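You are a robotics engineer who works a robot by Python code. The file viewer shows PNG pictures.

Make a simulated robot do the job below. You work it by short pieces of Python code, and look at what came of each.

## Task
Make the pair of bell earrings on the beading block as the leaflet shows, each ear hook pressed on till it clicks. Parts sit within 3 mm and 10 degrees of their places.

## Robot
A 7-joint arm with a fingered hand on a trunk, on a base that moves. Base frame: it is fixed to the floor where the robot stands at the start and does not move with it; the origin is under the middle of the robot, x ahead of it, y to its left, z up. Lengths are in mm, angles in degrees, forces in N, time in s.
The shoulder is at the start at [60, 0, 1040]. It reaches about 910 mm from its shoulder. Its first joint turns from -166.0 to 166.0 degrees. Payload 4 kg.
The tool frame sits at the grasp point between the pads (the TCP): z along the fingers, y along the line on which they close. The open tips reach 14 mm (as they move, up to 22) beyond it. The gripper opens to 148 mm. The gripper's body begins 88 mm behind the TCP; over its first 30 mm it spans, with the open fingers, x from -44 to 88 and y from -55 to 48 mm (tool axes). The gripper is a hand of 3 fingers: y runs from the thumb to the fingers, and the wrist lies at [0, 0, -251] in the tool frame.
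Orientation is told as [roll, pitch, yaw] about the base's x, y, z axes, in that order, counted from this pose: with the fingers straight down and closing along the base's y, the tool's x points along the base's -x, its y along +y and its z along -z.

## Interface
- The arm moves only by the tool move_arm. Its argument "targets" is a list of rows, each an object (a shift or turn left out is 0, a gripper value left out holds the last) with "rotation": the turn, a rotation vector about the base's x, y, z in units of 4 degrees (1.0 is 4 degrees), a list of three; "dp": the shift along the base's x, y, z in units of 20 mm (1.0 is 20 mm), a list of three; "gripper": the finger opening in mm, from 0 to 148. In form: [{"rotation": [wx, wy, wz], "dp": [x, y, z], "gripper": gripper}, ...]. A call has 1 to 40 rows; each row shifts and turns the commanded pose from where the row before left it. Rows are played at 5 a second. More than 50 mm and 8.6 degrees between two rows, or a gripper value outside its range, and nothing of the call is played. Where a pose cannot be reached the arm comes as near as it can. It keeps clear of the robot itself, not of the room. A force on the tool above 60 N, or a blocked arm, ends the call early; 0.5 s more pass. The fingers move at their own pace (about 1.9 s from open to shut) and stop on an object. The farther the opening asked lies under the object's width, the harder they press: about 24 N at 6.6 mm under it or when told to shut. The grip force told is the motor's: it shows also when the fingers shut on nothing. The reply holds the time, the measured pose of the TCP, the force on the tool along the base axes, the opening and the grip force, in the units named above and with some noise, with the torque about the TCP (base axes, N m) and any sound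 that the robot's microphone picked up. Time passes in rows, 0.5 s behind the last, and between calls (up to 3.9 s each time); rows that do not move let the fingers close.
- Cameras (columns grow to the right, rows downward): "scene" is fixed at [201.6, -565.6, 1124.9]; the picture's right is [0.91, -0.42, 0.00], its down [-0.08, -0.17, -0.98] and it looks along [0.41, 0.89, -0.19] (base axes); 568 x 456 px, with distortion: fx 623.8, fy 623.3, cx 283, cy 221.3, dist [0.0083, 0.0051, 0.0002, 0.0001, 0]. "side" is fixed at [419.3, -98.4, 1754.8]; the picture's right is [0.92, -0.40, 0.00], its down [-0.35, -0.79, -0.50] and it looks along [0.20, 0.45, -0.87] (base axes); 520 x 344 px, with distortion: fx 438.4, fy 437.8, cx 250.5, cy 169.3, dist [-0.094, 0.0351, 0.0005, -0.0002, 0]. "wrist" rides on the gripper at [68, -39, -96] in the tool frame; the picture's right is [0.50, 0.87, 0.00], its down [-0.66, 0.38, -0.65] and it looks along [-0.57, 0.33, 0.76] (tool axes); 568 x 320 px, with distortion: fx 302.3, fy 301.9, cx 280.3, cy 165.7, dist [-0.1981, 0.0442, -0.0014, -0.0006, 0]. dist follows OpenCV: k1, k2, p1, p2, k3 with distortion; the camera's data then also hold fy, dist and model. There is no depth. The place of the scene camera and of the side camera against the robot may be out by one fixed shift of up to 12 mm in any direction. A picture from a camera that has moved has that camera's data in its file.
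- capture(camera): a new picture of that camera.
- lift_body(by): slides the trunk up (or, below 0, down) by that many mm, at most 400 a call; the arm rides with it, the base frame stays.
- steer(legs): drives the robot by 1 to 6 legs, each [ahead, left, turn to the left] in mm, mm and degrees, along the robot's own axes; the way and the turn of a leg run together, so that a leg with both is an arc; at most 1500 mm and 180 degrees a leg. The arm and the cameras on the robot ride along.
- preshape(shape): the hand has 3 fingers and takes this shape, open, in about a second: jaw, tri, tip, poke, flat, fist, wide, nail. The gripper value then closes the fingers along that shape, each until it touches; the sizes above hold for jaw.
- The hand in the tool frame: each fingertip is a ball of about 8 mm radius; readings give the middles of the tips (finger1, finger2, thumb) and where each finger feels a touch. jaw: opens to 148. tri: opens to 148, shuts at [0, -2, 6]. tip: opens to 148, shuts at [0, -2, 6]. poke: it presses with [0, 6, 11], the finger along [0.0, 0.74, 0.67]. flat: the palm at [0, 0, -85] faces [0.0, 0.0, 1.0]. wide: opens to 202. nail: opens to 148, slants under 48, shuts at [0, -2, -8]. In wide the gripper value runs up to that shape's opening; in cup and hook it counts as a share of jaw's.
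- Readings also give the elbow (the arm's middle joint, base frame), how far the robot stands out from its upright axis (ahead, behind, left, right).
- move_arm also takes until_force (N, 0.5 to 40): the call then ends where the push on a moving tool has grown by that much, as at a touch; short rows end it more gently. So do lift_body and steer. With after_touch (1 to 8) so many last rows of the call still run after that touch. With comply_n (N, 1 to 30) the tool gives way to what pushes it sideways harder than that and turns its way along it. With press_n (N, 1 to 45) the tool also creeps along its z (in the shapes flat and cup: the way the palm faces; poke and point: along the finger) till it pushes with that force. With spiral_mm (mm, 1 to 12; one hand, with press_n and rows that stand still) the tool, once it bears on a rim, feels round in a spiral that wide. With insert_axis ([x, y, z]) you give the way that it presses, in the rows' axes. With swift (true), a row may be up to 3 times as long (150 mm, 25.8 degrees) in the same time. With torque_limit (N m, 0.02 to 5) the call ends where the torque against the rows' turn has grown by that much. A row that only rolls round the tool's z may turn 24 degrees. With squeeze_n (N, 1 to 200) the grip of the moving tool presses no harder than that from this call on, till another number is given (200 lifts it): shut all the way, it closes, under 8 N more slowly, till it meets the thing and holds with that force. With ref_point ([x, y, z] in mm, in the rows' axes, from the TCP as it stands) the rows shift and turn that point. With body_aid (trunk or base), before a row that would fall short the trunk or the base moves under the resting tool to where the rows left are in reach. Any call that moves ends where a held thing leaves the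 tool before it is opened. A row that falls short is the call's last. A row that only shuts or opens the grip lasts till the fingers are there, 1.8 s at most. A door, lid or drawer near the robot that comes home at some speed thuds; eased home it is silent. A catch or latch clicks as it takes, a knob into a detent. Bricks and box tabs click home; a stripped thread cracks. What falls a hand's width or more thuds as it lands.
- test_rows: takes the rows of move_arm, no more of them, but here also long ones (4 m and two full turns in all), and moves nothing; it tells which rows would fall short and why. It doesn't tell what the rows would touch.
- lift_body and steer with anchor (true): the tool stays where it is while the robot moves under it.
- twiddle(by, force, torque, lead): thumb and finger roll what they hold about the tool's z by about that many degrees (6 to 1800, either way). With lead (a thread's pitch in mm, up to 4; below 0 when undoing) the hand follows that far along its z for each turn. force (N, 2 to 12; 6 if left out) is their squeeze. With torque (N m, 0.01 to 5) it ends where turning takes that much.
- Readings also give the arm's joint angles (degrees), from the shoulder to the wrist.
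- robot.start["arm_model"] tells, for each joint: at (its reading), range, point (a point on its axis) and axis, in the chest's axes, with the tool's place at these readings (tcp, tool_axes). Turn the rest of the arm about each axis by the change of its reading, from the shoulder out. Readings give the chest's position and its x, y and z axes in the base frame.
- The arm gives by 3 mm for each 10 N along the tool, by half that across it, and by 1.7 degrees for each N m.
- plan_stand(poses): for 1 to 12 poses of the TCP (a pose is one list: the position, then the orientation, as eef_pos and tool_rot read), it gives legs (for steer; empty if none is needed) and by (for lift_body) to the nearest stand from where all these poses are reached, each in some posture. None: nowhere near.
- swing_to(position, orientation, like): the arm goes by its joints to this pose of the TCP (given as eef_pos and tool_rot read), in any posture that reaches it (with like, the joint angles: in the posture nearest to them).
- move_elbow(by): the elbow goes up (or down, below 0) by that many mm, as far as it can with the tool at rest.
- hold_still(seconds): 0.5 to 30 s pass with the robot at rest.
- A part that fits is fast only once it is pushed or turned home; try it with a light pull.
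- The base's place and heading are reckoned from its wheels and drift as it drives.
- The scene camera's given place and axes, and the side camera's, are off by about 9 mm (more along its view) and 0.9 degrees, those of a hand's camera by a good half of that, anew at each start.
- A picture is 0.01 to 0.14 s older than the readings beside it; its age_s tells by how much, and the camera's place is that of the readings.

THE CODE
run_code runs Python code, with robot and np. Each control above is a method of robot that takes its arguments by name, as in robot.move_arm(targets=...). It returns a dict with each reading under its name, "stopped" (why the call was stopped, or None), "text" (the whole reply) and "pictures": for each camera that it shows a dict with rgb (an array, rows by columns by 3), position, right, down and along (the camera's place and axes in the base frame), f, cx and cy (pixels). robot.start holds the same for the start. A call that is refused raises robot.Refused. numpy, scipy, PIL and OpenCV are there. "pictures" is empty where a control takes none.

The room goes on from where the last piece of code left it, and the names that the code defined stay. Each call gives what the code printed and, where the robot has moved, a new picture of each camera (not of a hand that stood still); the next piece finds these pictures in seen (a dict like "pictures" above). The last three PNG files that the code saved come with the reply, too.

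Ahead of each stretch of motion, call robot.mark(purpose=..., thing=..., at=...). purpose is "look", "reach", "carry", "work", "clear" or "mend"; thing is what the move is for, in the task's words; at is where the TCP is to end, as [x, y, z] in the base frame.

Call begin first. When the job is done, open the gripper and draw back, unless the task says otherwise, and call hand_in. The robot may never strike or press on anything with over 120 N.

Request:
begin()

```text
The code runs in /workdir/runs/start0.
t: 0.0
eef_pos: [374.1, -126.9, 1054.3]
tool_rot: [-0.1, 0.0, 0.0]
contact_force: [0.1, -0.1, 0.1]
wrist_torque: [0.0, 0.01, 0.02]
gripper_width: 147.9
finger_force: 0.0
shape: jaw
fingertips: [[71.1, 41.7, 6.1], [-70.9, 41.2, 5.0], [0.6, -81.5, 5.6]]
joint angles: [24.8, -2.4, 2.8, 111.7, 0.1, 70.7, -112.0]
elbow: [82.5, -8.0, 1379.6]
trunk travel left (down, up): [-475.0, 115.0]
robot x, y, heading: [1.9, -0.1, 0.3]
stands out: [458.0, 347.0, 337.0, 312.0]
chest position: [-0.3, -0.4, 1040.0]
chest axes: [[1.0, 0.0, 0.0], [0.0, 1.0, 0.0], [0.0, 0.0, 1.0]]
at 0 s; pictures: scene, wrist, side
```

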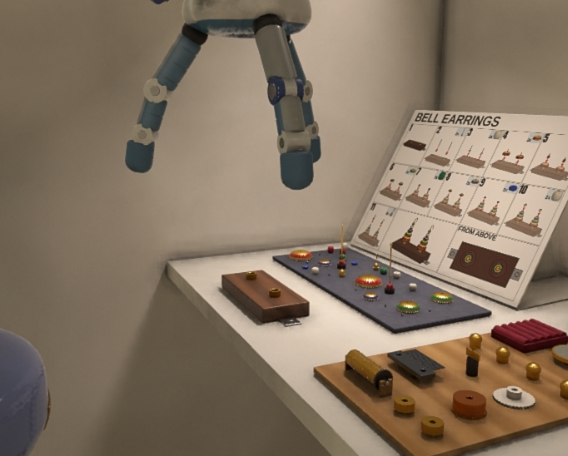

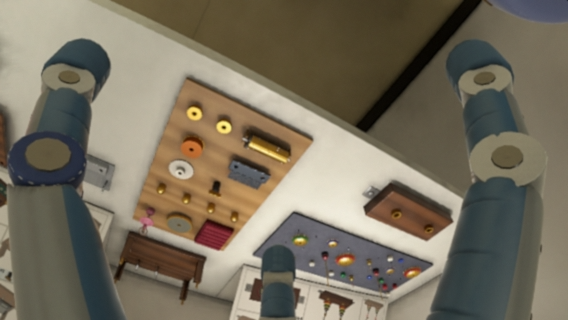

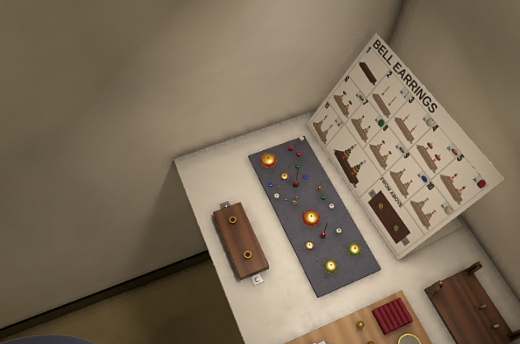

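```python
import cv2
from PIL import Image
print(robot.start.keys())
for k,v in robot.start['pictures'].items():
    print(k,{a:(b if a!='rgb' else b.shape) for a,b in v.items()})
print(robot.start['arm_model'])
def crop(img,x0,y0,x1,y1,s,name):
    c=img[y0:y1,x0:x1]
    c=cv2.resize(c,None,fx=s,fy=s,interpolation=cv2.INTER_CUBIC)
    Image.fromarray(c).save(name)
    return c
P=robot.start['pictures']
crop(P['scene']['rgb'],340,100,568,320,5,'a.png')
crop(P['side']['rgb'],300,25,510,265,5,'b.png')
crop(P['side']['rgb'],195,125,395,305,6,'c.png')
```

```text
dict_keys(['stopped', 'text', 't', 'eef_pos', 'tool_rot', 'contact_force', 'wrist_torque', 'gripper_width', 'finger_force', 'shape', 'fingertips', 'joint angles', 'elbow', 'trunk travel left (down, up)', 'robot x, y, heading', 'stands out', 'chest position', 'chest axes', 'pictures', 'arm_model'])
scene {'position': array([ 201.6, -565.6, 1124.9]), 'right': array([ 0.9092, -0.4163,  0.    ]), 'down': array([-0.079 , -0.1727, -0.9818]), 'along': array([ 0.4087,  0.8927, -0.1899]), 'f': 623.8, 'cx': 283.0, 'cy': 221.3, 'fy': 623.3, 'dist': array([0.0083, 0.0051, 0.0002, 0.0001, 0.    ]), 'model': 'radial', 'age_s': 0.044, 'rgb': (456, 568, 3)}
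wrist {'position': array([ 307.5, -166.7, 1151.4]), 'right': array([-5.006e-01,  8.657e-01, -3.000e-04]), 'down': array([0.6558, 0.3794, 0.6527]), 'along': array([ 0.5652,  0.3266, -0.7576]), 'f': 302.3, 'cx': 280.3, 'cy': 165.7, 'fy': 301.9, 'dist': array([-0.1981,  0.0442, -0.0014, -0.0006,  0.    ]), 'model': 'radial', 'age_s': 0.037, 'rgb': (320, 568, 3)}
side {'position': array([ 419.3,  -98.4, 1754.8]), 'right': array([ 0.9154, -0.4025,  0.    ]), 'down': array([-0.3495, -0.7949, -0.4959]), 'along': array([ 0.1996,  0.4539, -0.8684]), 'f': 438.4, 'cx': 250.5, 'cy': 169.3, 'fy': 437.8, 'dist': array([-0.094 ,  0.0351,  0.0005, -0.0002,  0.    ]), 'model': 'radial', 'age_s': 0.049, 'rgb': (344, 520, 3)}
{'at': [24.79, -2.42, 2.84, 111.71, 0.12, 70.71, -112.0], 'range': [[-164.0, 164.0], [-84.0, 118.0], [-147.0, 147.0], [2.0, 147.0], [-164.0, 164.0], [-115.0, 115.0], [-172.0, 172.0]], 'point': [[60.0, 0.0, -161.7], [60.0, 0.0, 0.2], [56.1, 1.7, 101.1], [80.9, -7.7, 338.0], [182.7, -48.8, 338.3], [375.2, -126.5, 265.6], [375.2, -126.5, 195.6]], 'axis': [[0.0, 0.0, -1.0], [0.4194, 0.9078, 0.0], [-0.0383, 0.0177, 0.9991], [0.3738, 0.9275, -0.0021], [0.8752, -0.3535, -0.3304], [0.3745, 0.9272, -0.0001], [-0.0001, -0.0001, -1.0]], 'slides': [False, False, False, False, False, False, False], 'tcp': [375.1, -126.5, 15.0], 'tool_axes': [[-1.0, -0.0001, 0.0001], [-0.0001, 1.0, -0.0001], [-0.0001, -0.0001, -1.0]]}
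at 0 s; pictures: a.png, b.png, c.png
```

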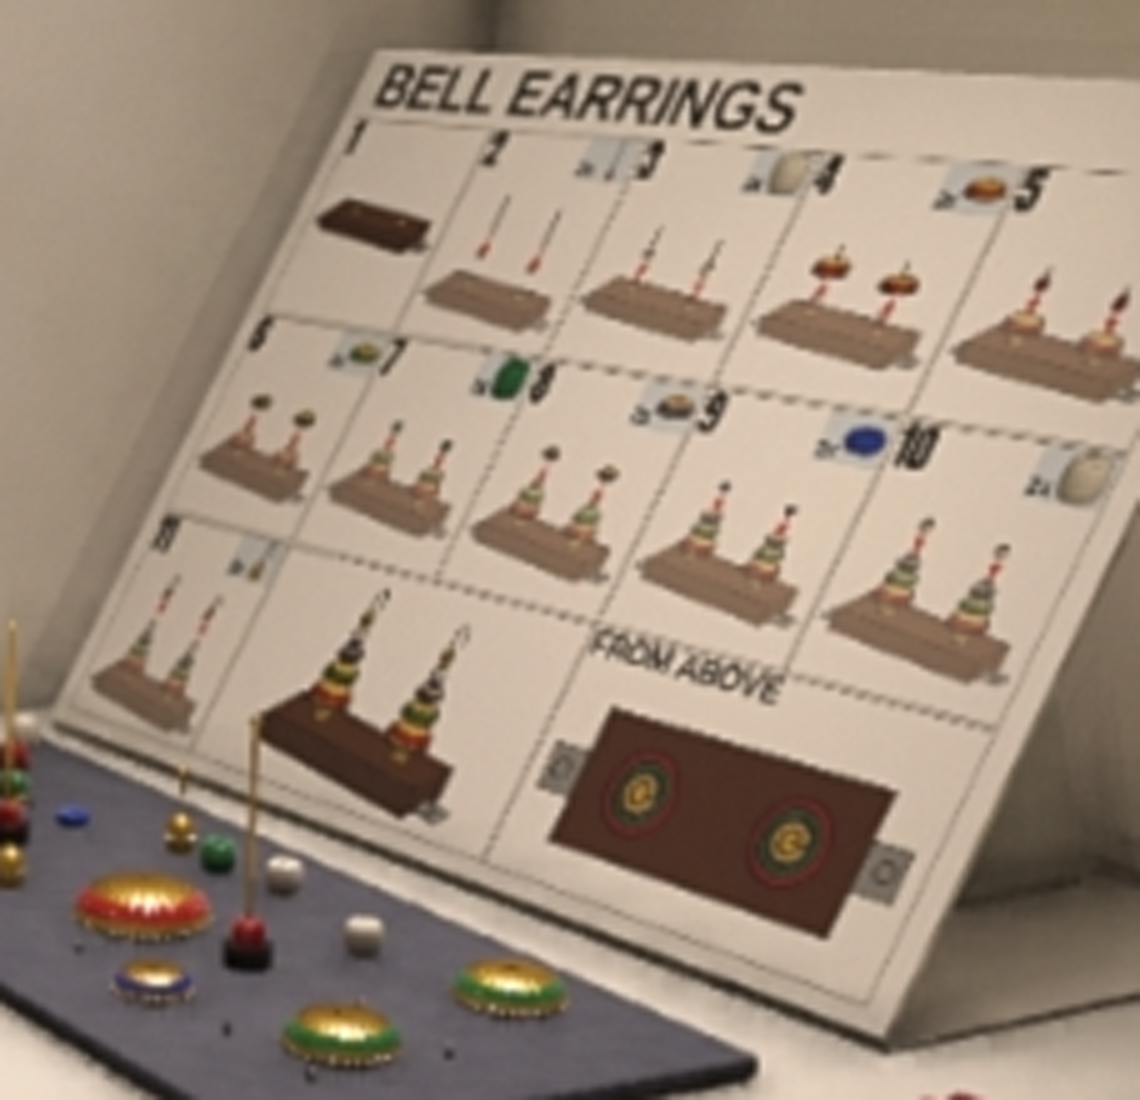

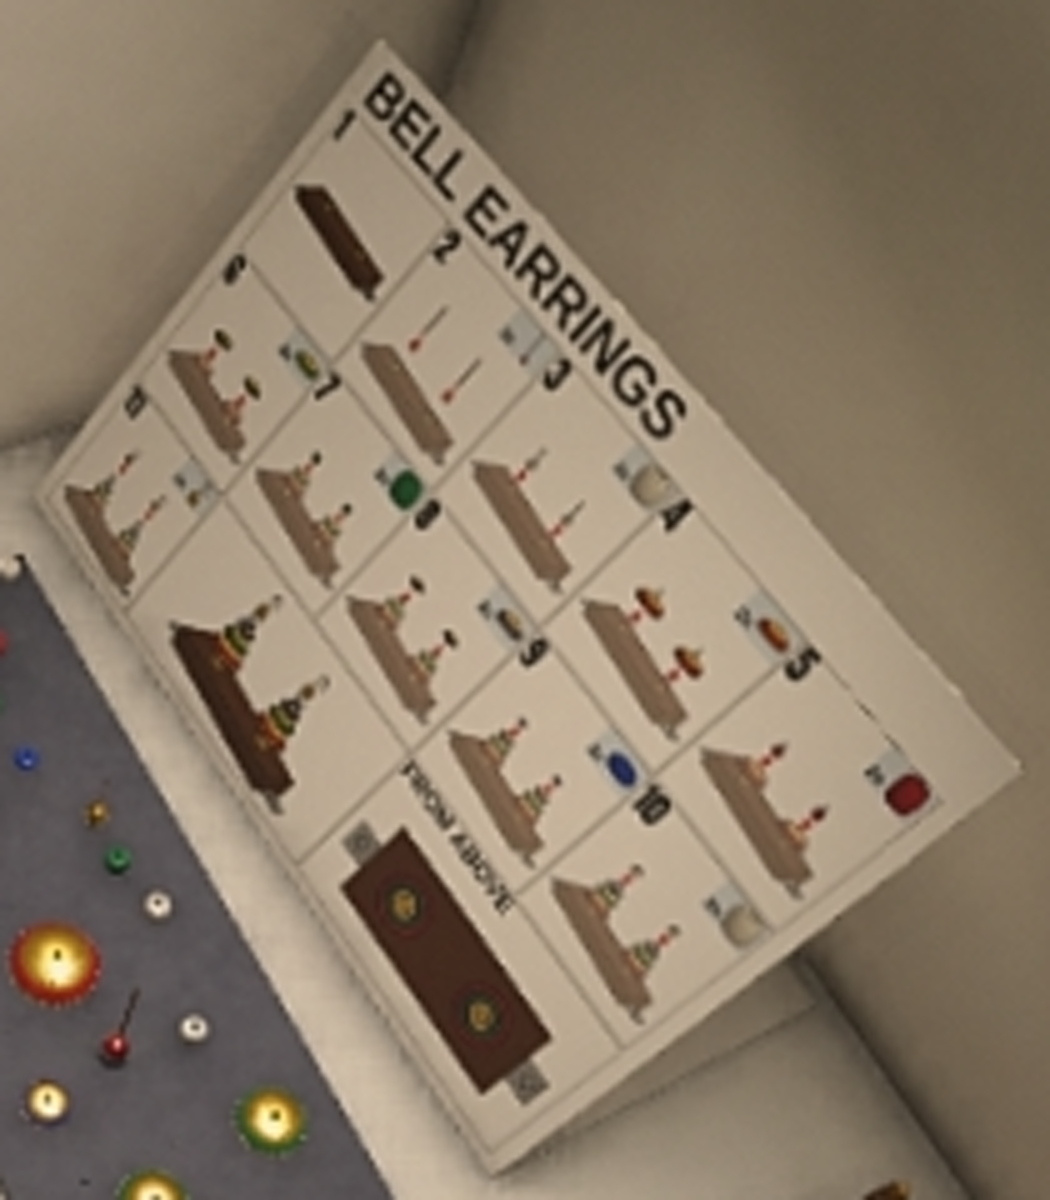

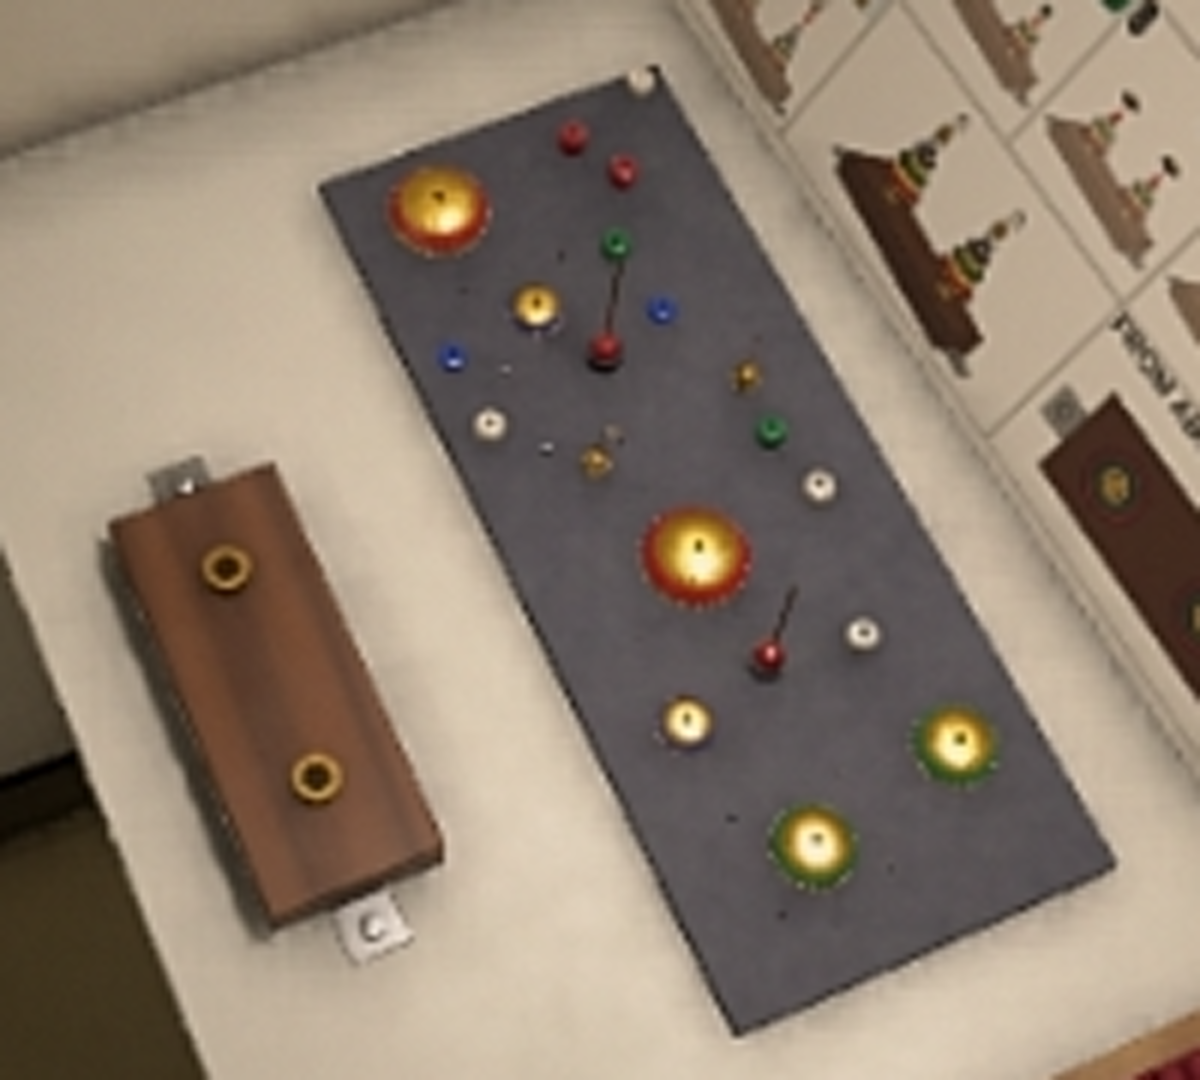

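```python
import time
t0=time.time()
r=robot.capture(camera='scene'); print(r.keys(), r['text'])
def cap(cam,n=6):
    L=[]
    for i in range(n):
        r=robot.capture(camera=cam); p=r['pictures'][cam]; L.append(p['rgb'].astype(np.float32))
    p=dict(p); p['f32']=np.mean(L,0); p['rgb']=np.clip(p['f32']+.5,0,255).astype(np.uint8)
    p['r']={k:v for k,v in r.items() if k!='pictures'}
    return p
S0=cap('scene',10); D0=cap('side',10); W0=cap('wrist',6)
print(time.time()-t0)
crop(S0['rgb'],210,210,400,340,7,'a.png')
crop(S0['rgb'],330,220,500,340,7,'b.png')
crop(W0['rgb'],240,170,470,320,6,'c.png')
```

```text
dict_keys(['stopped', 'text', 'taken', 'pictures']) taken
16.85497260093689
at 0 s; pictures: a.png, b.png, c.png
```

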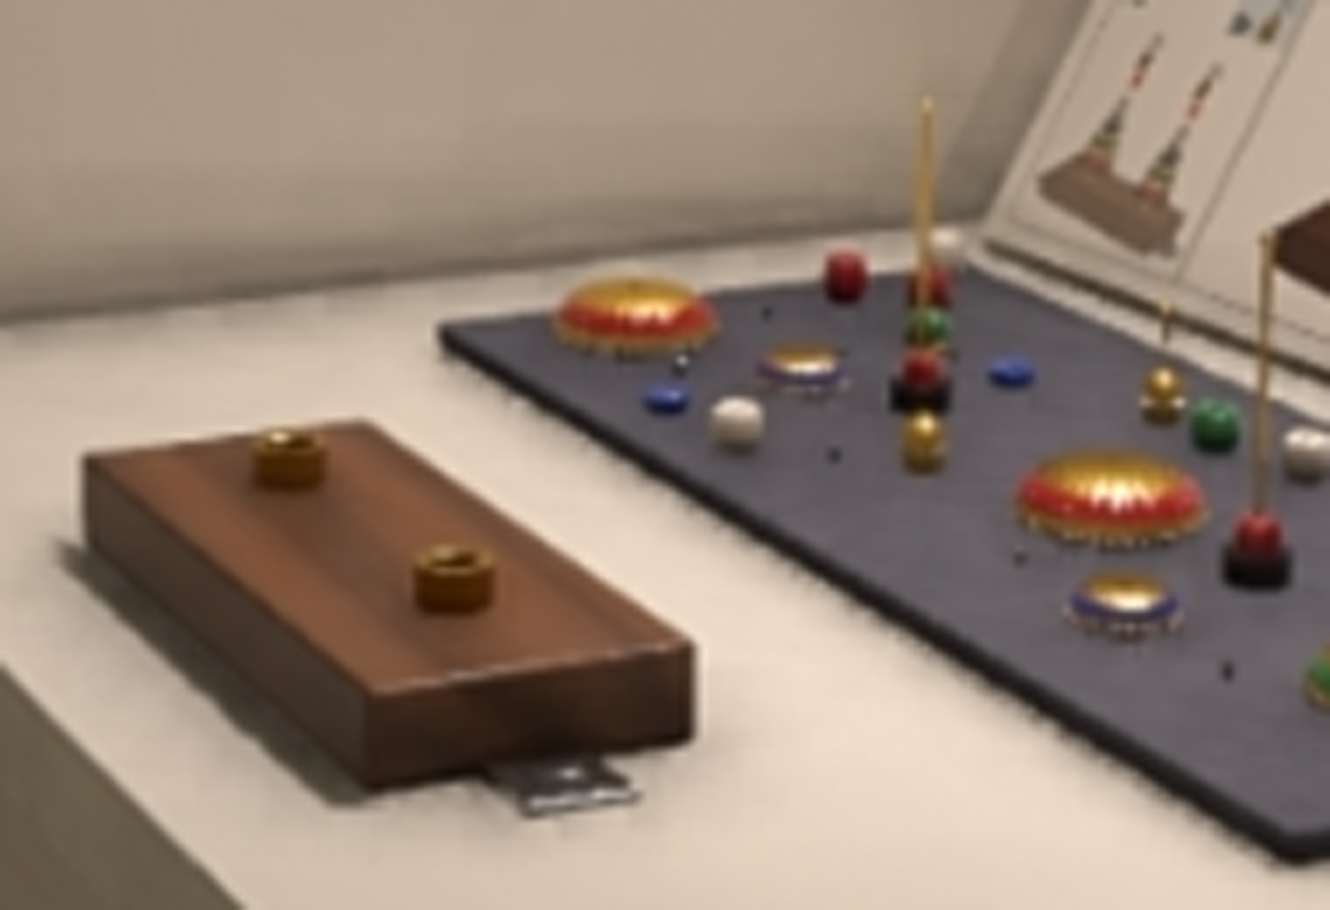

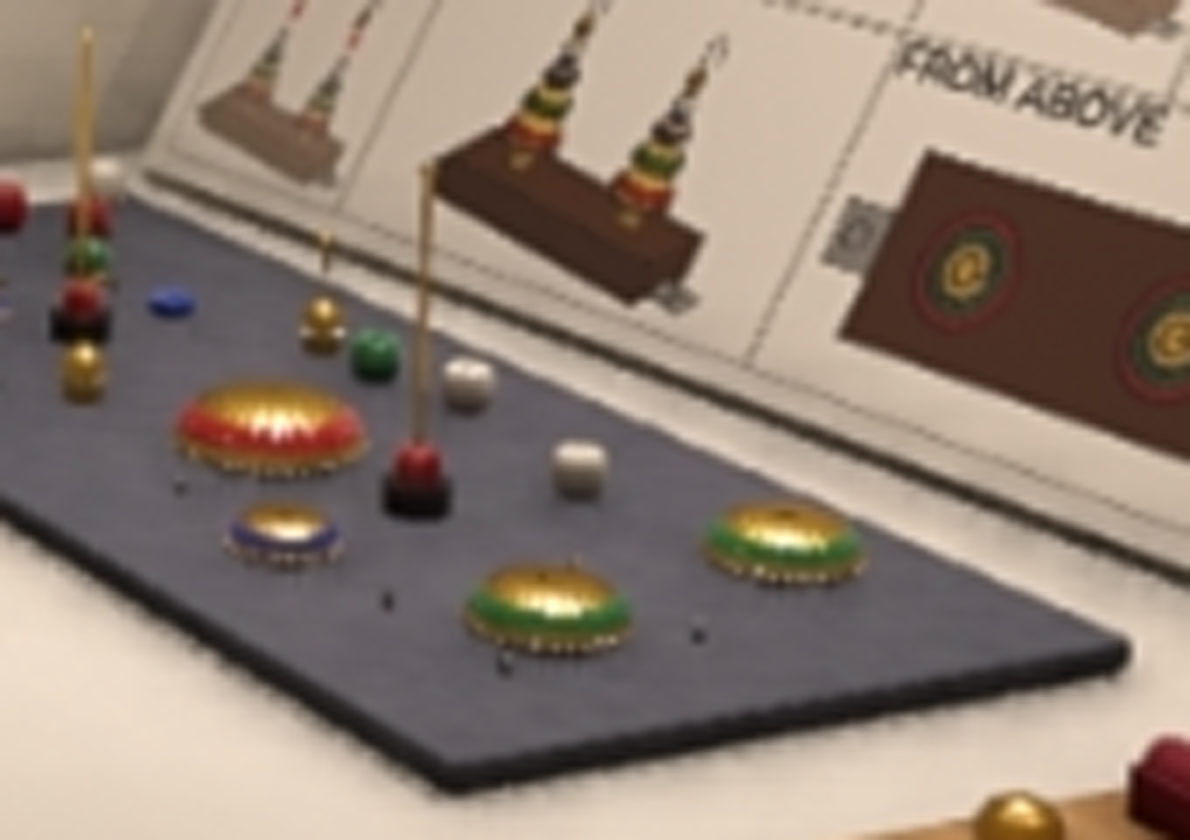

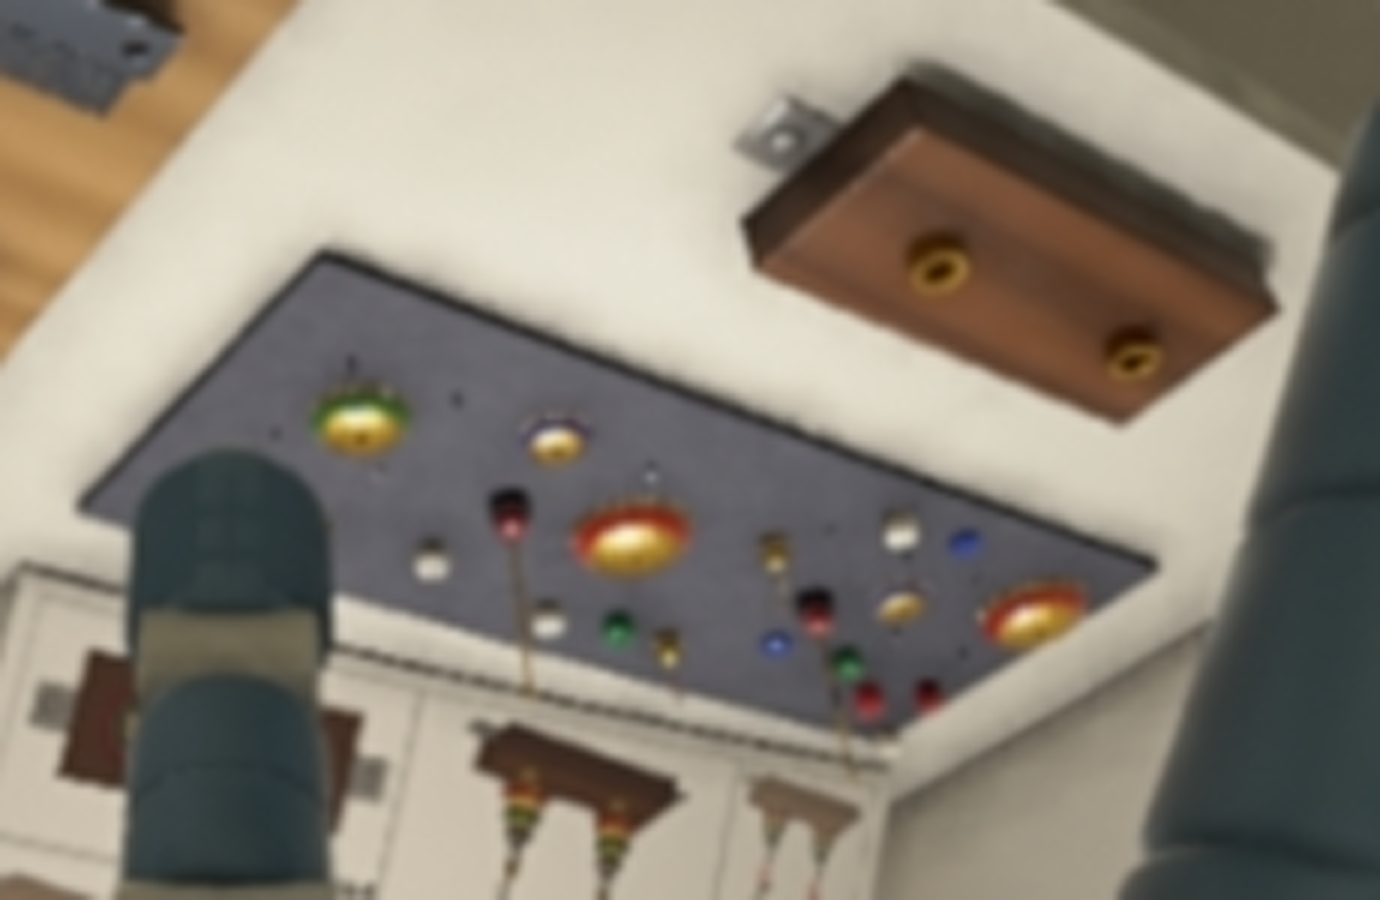

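```python
from scipy.spatial.transform import Rotation as Ro
from scipy.optimize import least_squares
def Kof(p): return np.array([[p['f'],0,p['cx']],[0,p['fy'],p['cy']],[0,0,1.]])
def Rof(p):
    R=np.array([p['right'],p['down'],p['along']],float); u,s,vt=np.linalg.svd(R); return u@vt
def proj(p,X,R=None,C=None):
    R=Rof(p) if R is None else R; C=np.array(p['position'],float) if C is None else C
    Y=(np.atleast_2d(X)-C)@R.T
    x=Y[:,0]/Y[:,2]; y=Y[:,1]/Y[:,2]; k1,k2,p1,p2,k3=p['dist']; r2=x*x+y*y
    d=1+k1*r2+k2*r2*r2+k3*r2**3
    xd=x*d+2*p1*x*y+p2*(r2+2*x*x); yd=y*d+p1*(r2+2*y*y)+2*p2*x*y
    return np.c_[xd*p['f']+p['cx'],yd*p['fy']+p['cy']]
def ray(p,uv,R=None):
    R=Rof(p) if R is None else R
    n=cv2.undistortPointsIter(np.array(uv,float).reshape(-1,1,2),Kof(p),np.array(p['dist'],float),None,None,(3,100,1e-10)).reshape(-1,2)
    d=np.c_[n,np.ones(len(n))]@R
    return d/np.linalg.norm(d,axis=1)[:,None]
def tri(obs):
    A=np.zeros((3,3));b=np.zeros(3)
    for p,uv in obs:
        d=ray(p,uv)[0];M=np.eye(3)-np.outer(d,d);A+=M;b+=M@p['position']
    X=np.linalg.solve(A,b); return X,[ (proj(p,X)[0]-uv).round(1) for p,uv in obs]
def onz(p,uv,z):
    d=ray(p,uv); C=np.array(p['position'],float); return C+d*((z-C[2])/d[:,2])[:,None]
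def c2p(x,y,x0,y0,s): return np.array([(x+.5)/s-.5+x0,(y+.5)/s-.5+y0])
sa=lambda x,y:c2p(x,y,210,210,7); sb=lambda x,y:c2p(x,y,330,220,7); wc=lambda x,y:c2p(x,y,240,170,6); dc=lambda x,y:c2p(x,y,195,125,6)
O={
'sockL':dict(S=sa(290,441),D=dc(227,568),W=wc(1133,360)),
'sockR':dict(S=sa(454,559),D=dc(316,777),W=wc(939,270)),
'blkFL':dict(S=sa(83,457),D=dc(109,524),W=wc(1279,310)),
'blkBL':dict(S=sa(364,420),D=dc(273,462),W=wc(1122,427)),
'blkFR':dict(S=sa(368,694),D=dc(274,918),W=wc(920,129)),
'blkBR':dict(S=sa(696,642),D=dc(443,845),W=wc(755,266)),
'matFL':dict(S=sa(438,326),D=dc(318,187),W=wc(1160,568)),
'matFR':dict(S=sb(447,772),D=dc(738,1034),W=wc(326,261)),
'matBR':dict(S=sb(1132,644),D=dc(1116,860),W=wc(79,506)),
'pearl1':dict(S=sa(737,424),D=dc(490,425),W=wc(901,533)),
'pearl2':dict(S=sb(580,469),D=dc(863,634),W=wc(432,561)),
'pearl3':dict(S=sb(467,385),D=dc(819,486),W=wc(548,619)),
'pearl4':dict(S=sa(943,248),D=dc(640,80)),
'red1':dict(S=sa(846,276),D=dc(572,138),W=wc(929,697)),
'red2':dict(S=sa(930,288),D=dc(622,172),W=wc(868,700)),
'green1':dict(S=sa(930,328),D=dc(616,245),W=wc(848,663)),
'green2':dict(S=sa(1215,424),D=dc(770,432),W=wc(618,630)),
'blue1':dict(S=sa(667,399),D=dc(453,358),W=wc(964,542)),
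'blue2':dict(S=sa(1011,373),D=dc(661,311),W=wc(776,643)),
'pinL':dict(S=sa(922,370),D=dc(605,348),W=wc(818,621)),
'pinR':dict(S=sb(418,465),D=dc(768,655),W=wc(512,524)),
'pinLtop':dict(S=sa(927,98),D=dc(621,262),W=wc(853,775)),
'pinRtop':dict(S=sb(428,162),D=dc(794,588),W=wc(531,695)),
'hook1':dict(S=sa(923,443),D=dc(596,462),W=wc(775,555)),
'hook2':dict(S=sa(1163,394),D=dc(746,376),W=wc(668,650)),
'bigL':dict(S=sa(634,286),D=dc(438,197)),
'bigR':dict(S=sa(1112,463),D=dc(698,546)),
'mid1':dict(S=sb(545,577),D=dc(816,839),W=wc(360,438)),
'mid2':dict(S=sb(786,514),D=dc(960,738)),
'small1':dict(S=sa(803,352),D=dc(536,302)),
'small2':dict(S=sa(1124,582),D=dc(687,718)),
}
CM=dict(S=S0,D=D0,W=W0)
np.set_printoptions(suppress=True,linewidth=160,precision=3)
for k,o in O.items():
    X,e=tri([(CM[c],uv) for c,uv in o.items()]); print(k,X.round(1),e)
# leaflet
db=lambda x,y:c2p(x,y,300,25,5)
src=np.float32([db(381,38),db(1022,768),db(495,1172),db(35,495)])
H=cv2.getPerspectiveTransform(src,np.float32([[0,0],[1400,0],[1400,1000],[0,1000]]))
Image.fromarray(cv2.warpPerspective(D0['rgb'],H,(1400,1000),flags=cv2.INTER_CUBIC)).save('a.png')
sl=lambda x,y:c2p(x,y,340,100,5)
src=np.float32([sl(373,48),sl(1275,85),sl(885,1035),sl(45,722)])
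H=cv2.getPerspectiveTransform(src,np.float32([[0,0],[1400,0],[1400,1000],[0,1000]]))
Image.fromarray(cv2.warpPerspective(S0['rgb'],H,(1400,1000),flags=cv2.INTER_CUBIC)).save('b.png')
```

```text
sockL [531.8 263.  864.6] [array([1.8, 7. ]), array([-1.3,  2.4]), array([3.3, 7.6])]
sockR [530.2 176.8 864.4] [array([1. , 6.7]), array([-1.2,  2.5]), array([2.7, 7.7])]
blkFL [499.6 301.  855.2] [array([2.4, 6.8]), array([-1.3,  2.3]), array([3.8, 7. ])]
blkBL [564.7 300.5 855.7] [array([1.9, 6.8]), array([-1.7,  2.1]), array([2.6, 7.3])]
blkFR [497.3 139.3 855.4] [array([1.7, 5.6]), array([-1.5,  2.3]), array([2.6, 6.6])]
blkBR [562.2 139.5 854.5] [array([-0.1,  6.8]), array([-1.3,  2.3]), array([1.4, 7.9])]
matFL [631.9 412.6 843.1] [array([1.8, 6.9]), array([-1.6,  1.9]), array([2.4, 6.8])]
matFR [629.7  43.4 839.1] [array([-0.8,  5.7]), array([-1.8,  1.2]), array([-0.9,  6.2])]
matBR [783.9  43.1 836.8] [array([-2. ,  8.1]), array([-1.8,  1.1]), array([-1.6,  7.3])]
pearl1 [648.6 285.  849.5] [array([1. , 6.5]), array([-1.6,  1.8]), array([1.5, 6.7])]
pearl2 [738.6 153.3 847.4] [array([-0.4,  7. ]), array([-1.7,  1.4]), array([-0.1,  6.9])]
pearl3 [752.2 212.6 847.9] [array([0.1, 7.1]), array([-1.8,  1.5]), array([0.3, 7. ])]
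pearl4 [770.  398.9 865.4] [array([ 1.7, -0.1]), array([-1.2, -0.1])]
red1 [734.3 388.9 850.6] [array([1., 7.]), array([-1.6,  1.7]), array([1.4, 6.9])]
red2 [745.4 365.6 851.3] [array([0.9, 7.1]), array([-1.6,  1.7]), array([1.3, 7. ])]
green1 [728.3 337.1 849.6] [array([0.5, 7.1]), array([-1.7,  1.6]), array([1. , 7.1])]
green2 [745.9 239.6 848.8] [array([0.2, 7. ]), array([-1.6,  1.6]), array([0.6, 7. ])]
blue1 [648.1 318.2 846.1] [array([1.3, 7. ]), array([-1.7,  1.9]), array([1.9, 7.2])]
blue2 [732.3 304.8 846. ] [array([0.6, 7. ]), array([-1.7,  1.7]), array([1., 7.])]
pinL [702.7 296.  852.9] [array([0.7, 6.7]), array([-1.6,  1.6]), array([1.1, 6.8])]
pinR [701.4 158.6 851.7] [array([-0.5,  6.9]), array([-1.5,  1.5]), array([0.1, 7.1])]
pinLtop [704.1 298.3 914.4] [array([0.7, 8.6]), array([-1.8,  1.9]), array([1.4, 8.8])]
pinRtop [701.6 158.8 913.7] [array([-0.6,  8.5]), array([-1.6,  1.7]), array([0.2, 8.8])]
hook1 [679.1 254.7 849.1] [array([0.6, 6.6]), array([-1.5,  1.7]), array([1.2, 6.8])]
hook2 [748.5 264.7 849.4] [array([0.3, 6.9]), array([-1.7,  1.5]), array([0.6, 6.8])]
bigL [670.1 379.  869.5] [array([ 1.7, -0. ]), array([-1.3, -0. ])]
bigR [697.3 205.3 865.9] [array([ 0.8, -0. ]), array([-0.5, -0. ])]
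mid1 [684.2  90.3 851.2] [array([-0.5,  6.9]), array([-1.6,  1.6]), array([-0. ,  7.2])]
mid2 [750.9 101.6 861.5] [array([ 0.2, -0. ]), array([-0.1, -0. ])]
small1 [687.  323.3 864. ] [array([ 1.4, -0. ]), array([-1., -0.])]
small2 [664.8 149.2 859.6] [array([ 0.7, -0. ]), array([-0.5, -0. ])]
at 0 s; pictures: a.png, b.png
```

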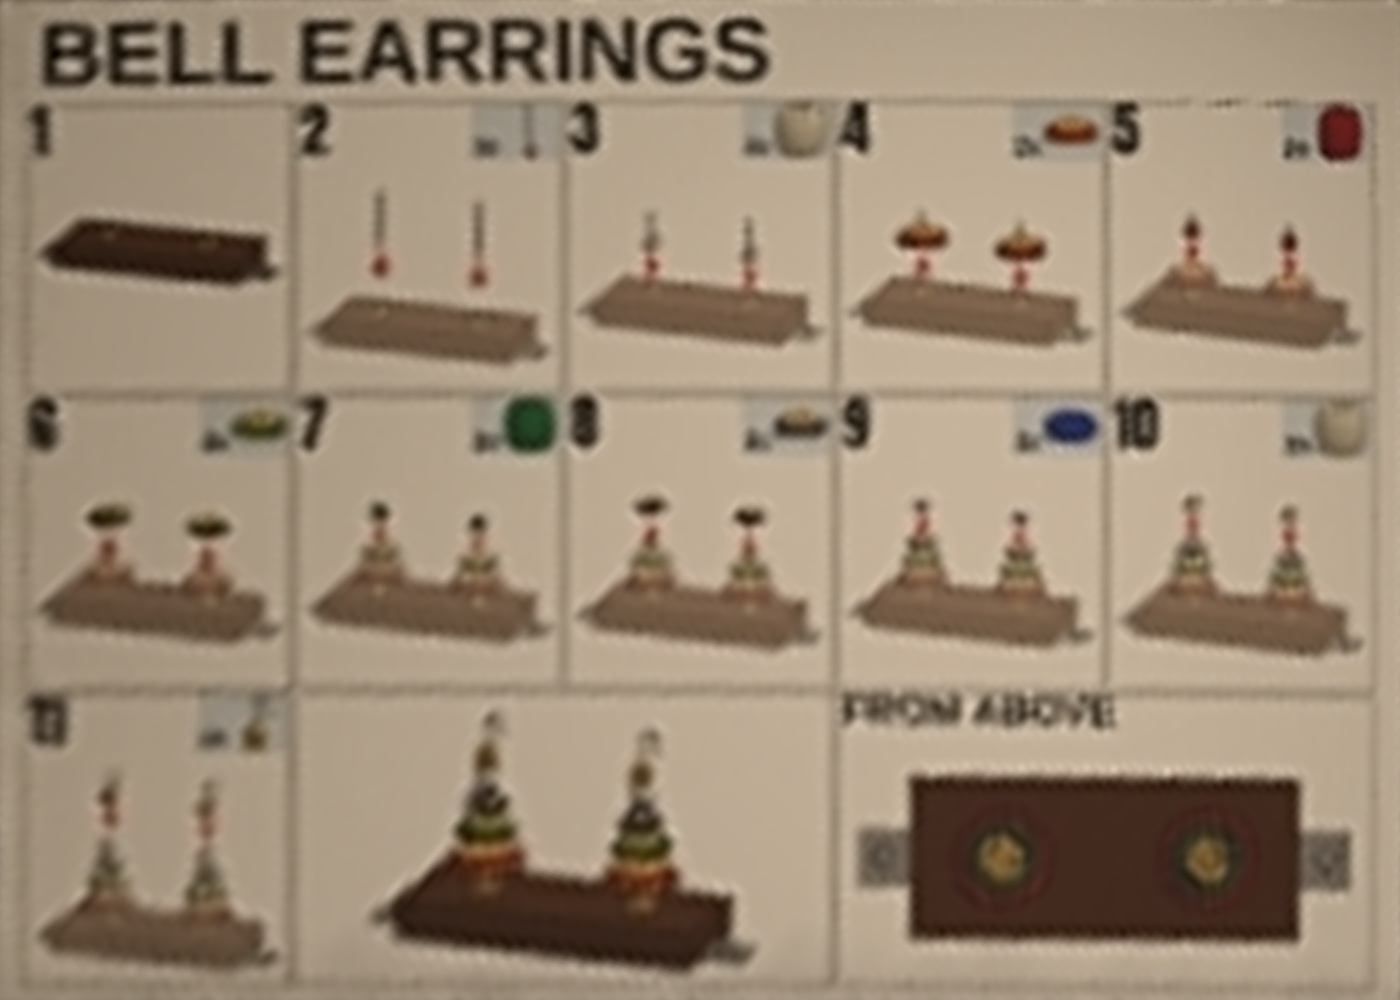

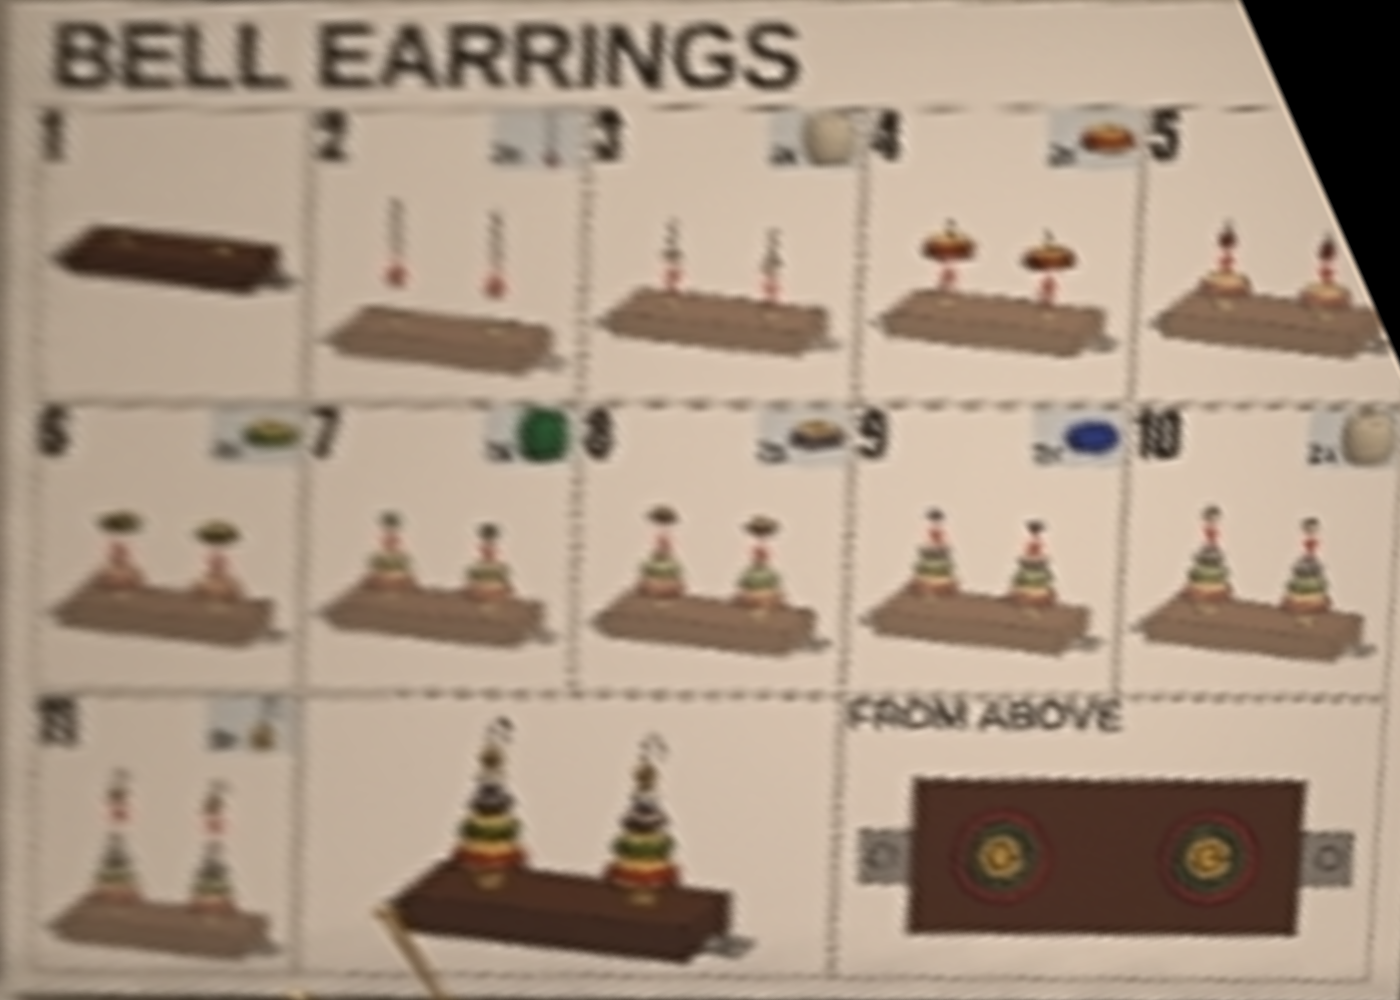

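```python
for i in range(5):
    r=robot.capture(camera='wrist'); p=r['pictures']['wrist']; print(p['position'],p['right'],p['down'],p['along'],p['age_s'])
print(robot.start['text'])
print([m for m in dir(robot) if not m.startswith('_')])
for yaw in (0,-30,-60,-90,30,60,90):
    try:
        r=robot.plan_stand(poses=[[531,263,870,0,0,yaw],[531,177,960,0,0,yaw],[770,399,850,0,0,yaw],[751,101,850,0,0,yaw],[770,399,950,0,0,yaw]])
        print(yaw,r['text'])
    except Exception as e: print(yaw,e)
crop(W0['rgb'],0,0,568,320,2.5,'a.png')
crop(S0['rgb'],0,0,568,456,2.4,'b.png')
crop(D0['rgb'],0,0,520,344,2.5,'c.png')
```

```text
[ 307.5 -166.7 1151.4] [-0.501  0.866 -0.   ] [0.656 0.379 0.653] [ 0.565  0.327 -0.758] 0.037
[ 307.5 -166.7 1151.4] [-0.501  0.866 -0.   ] [0.656 0.379 0.653] [ 0.565  0.327 -0.758] 0.037
[ 307.5 -166.7 1151.4] [-0.501  0.866 -0.   ] [0.656 0.379 0.653] [ 0.565  0.327 -0.758] 0.037
[ 307.5 -166.7 1151.4] [-0.501  0.866 -0.   ] [0.656 0.379 0.653] [ 0.565  0.327 -0.758] 0.037
[ 307.5 -166.7 1151.4] [-0.501  0.866 -0.   ] [0.656 0.379 0.653] [ 0.565  0.327 -0.758] 0.037
t: 0.0
eef_pos: [374.1, -126.9, 1054.3]
tool_rot: [-0.1, 0.0, 0.0]
contact_force: [0.1, -0.1, 0.1]
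wrist_torque: [0.0, 0.01, 0.02]
gripper_width: 147.9
finger_force: 0.0
shape: jaw
fingertips: [[71.1, 41.7, 6.1], [-70.9, 41.2, 5.0], [0.6, -81.5, 5.6]]
joint angles: [24.8, -2.4, 2.8, 111.7, 0.1, 70.7, -112.0]
elbow: [82.5, -8.0, 1379.6]
trunk travel left (down, up): [-475.0, 115.0]
robot x, y, heading: [1.9, -0.1, 0.3]
stands out: [458.0, 347.0, 337.0, 312.0]
chest position: [-0.3, -0.4, 1040.0]
chest axes: [[1.0, 0.0, 0.0], [0.0, 1.0, 0.0], [0.0, 0.0, 1.0]]
['Refused', 'start']
0 legs: [[225.0, 225.0, 0.0], [0.0, 0.0, 15.0]]
by: 0.0
-30 legs: [[225.0, 225.0, 0.0], [0.0, 0.0, 15.0]]
by: 0.0
-60 legs: [[225.0, 225.0, 0.0], [0.0, 0.0, 15.0]]
by: 0.0
-90 legs: [[225.0, 225.0, 0.0], [0.0, 0.0, 15.0]]
by: 0.0
30 legs: [[225.0, 225.0, 0.0], [0.0, 0.0, 15.0]]
by: 0.0
60 legs: [[225.0, 225.0, 0.0], [0.0, 0.0, 15.0]]
by: 0.0
90 legs: [[225.0, 225.0, 0.0], [0.0, 0.0, 15.0]]
by: 0.0
at 0 s; pictures: scene, wrist, side, a.png, b.png, c.png
```

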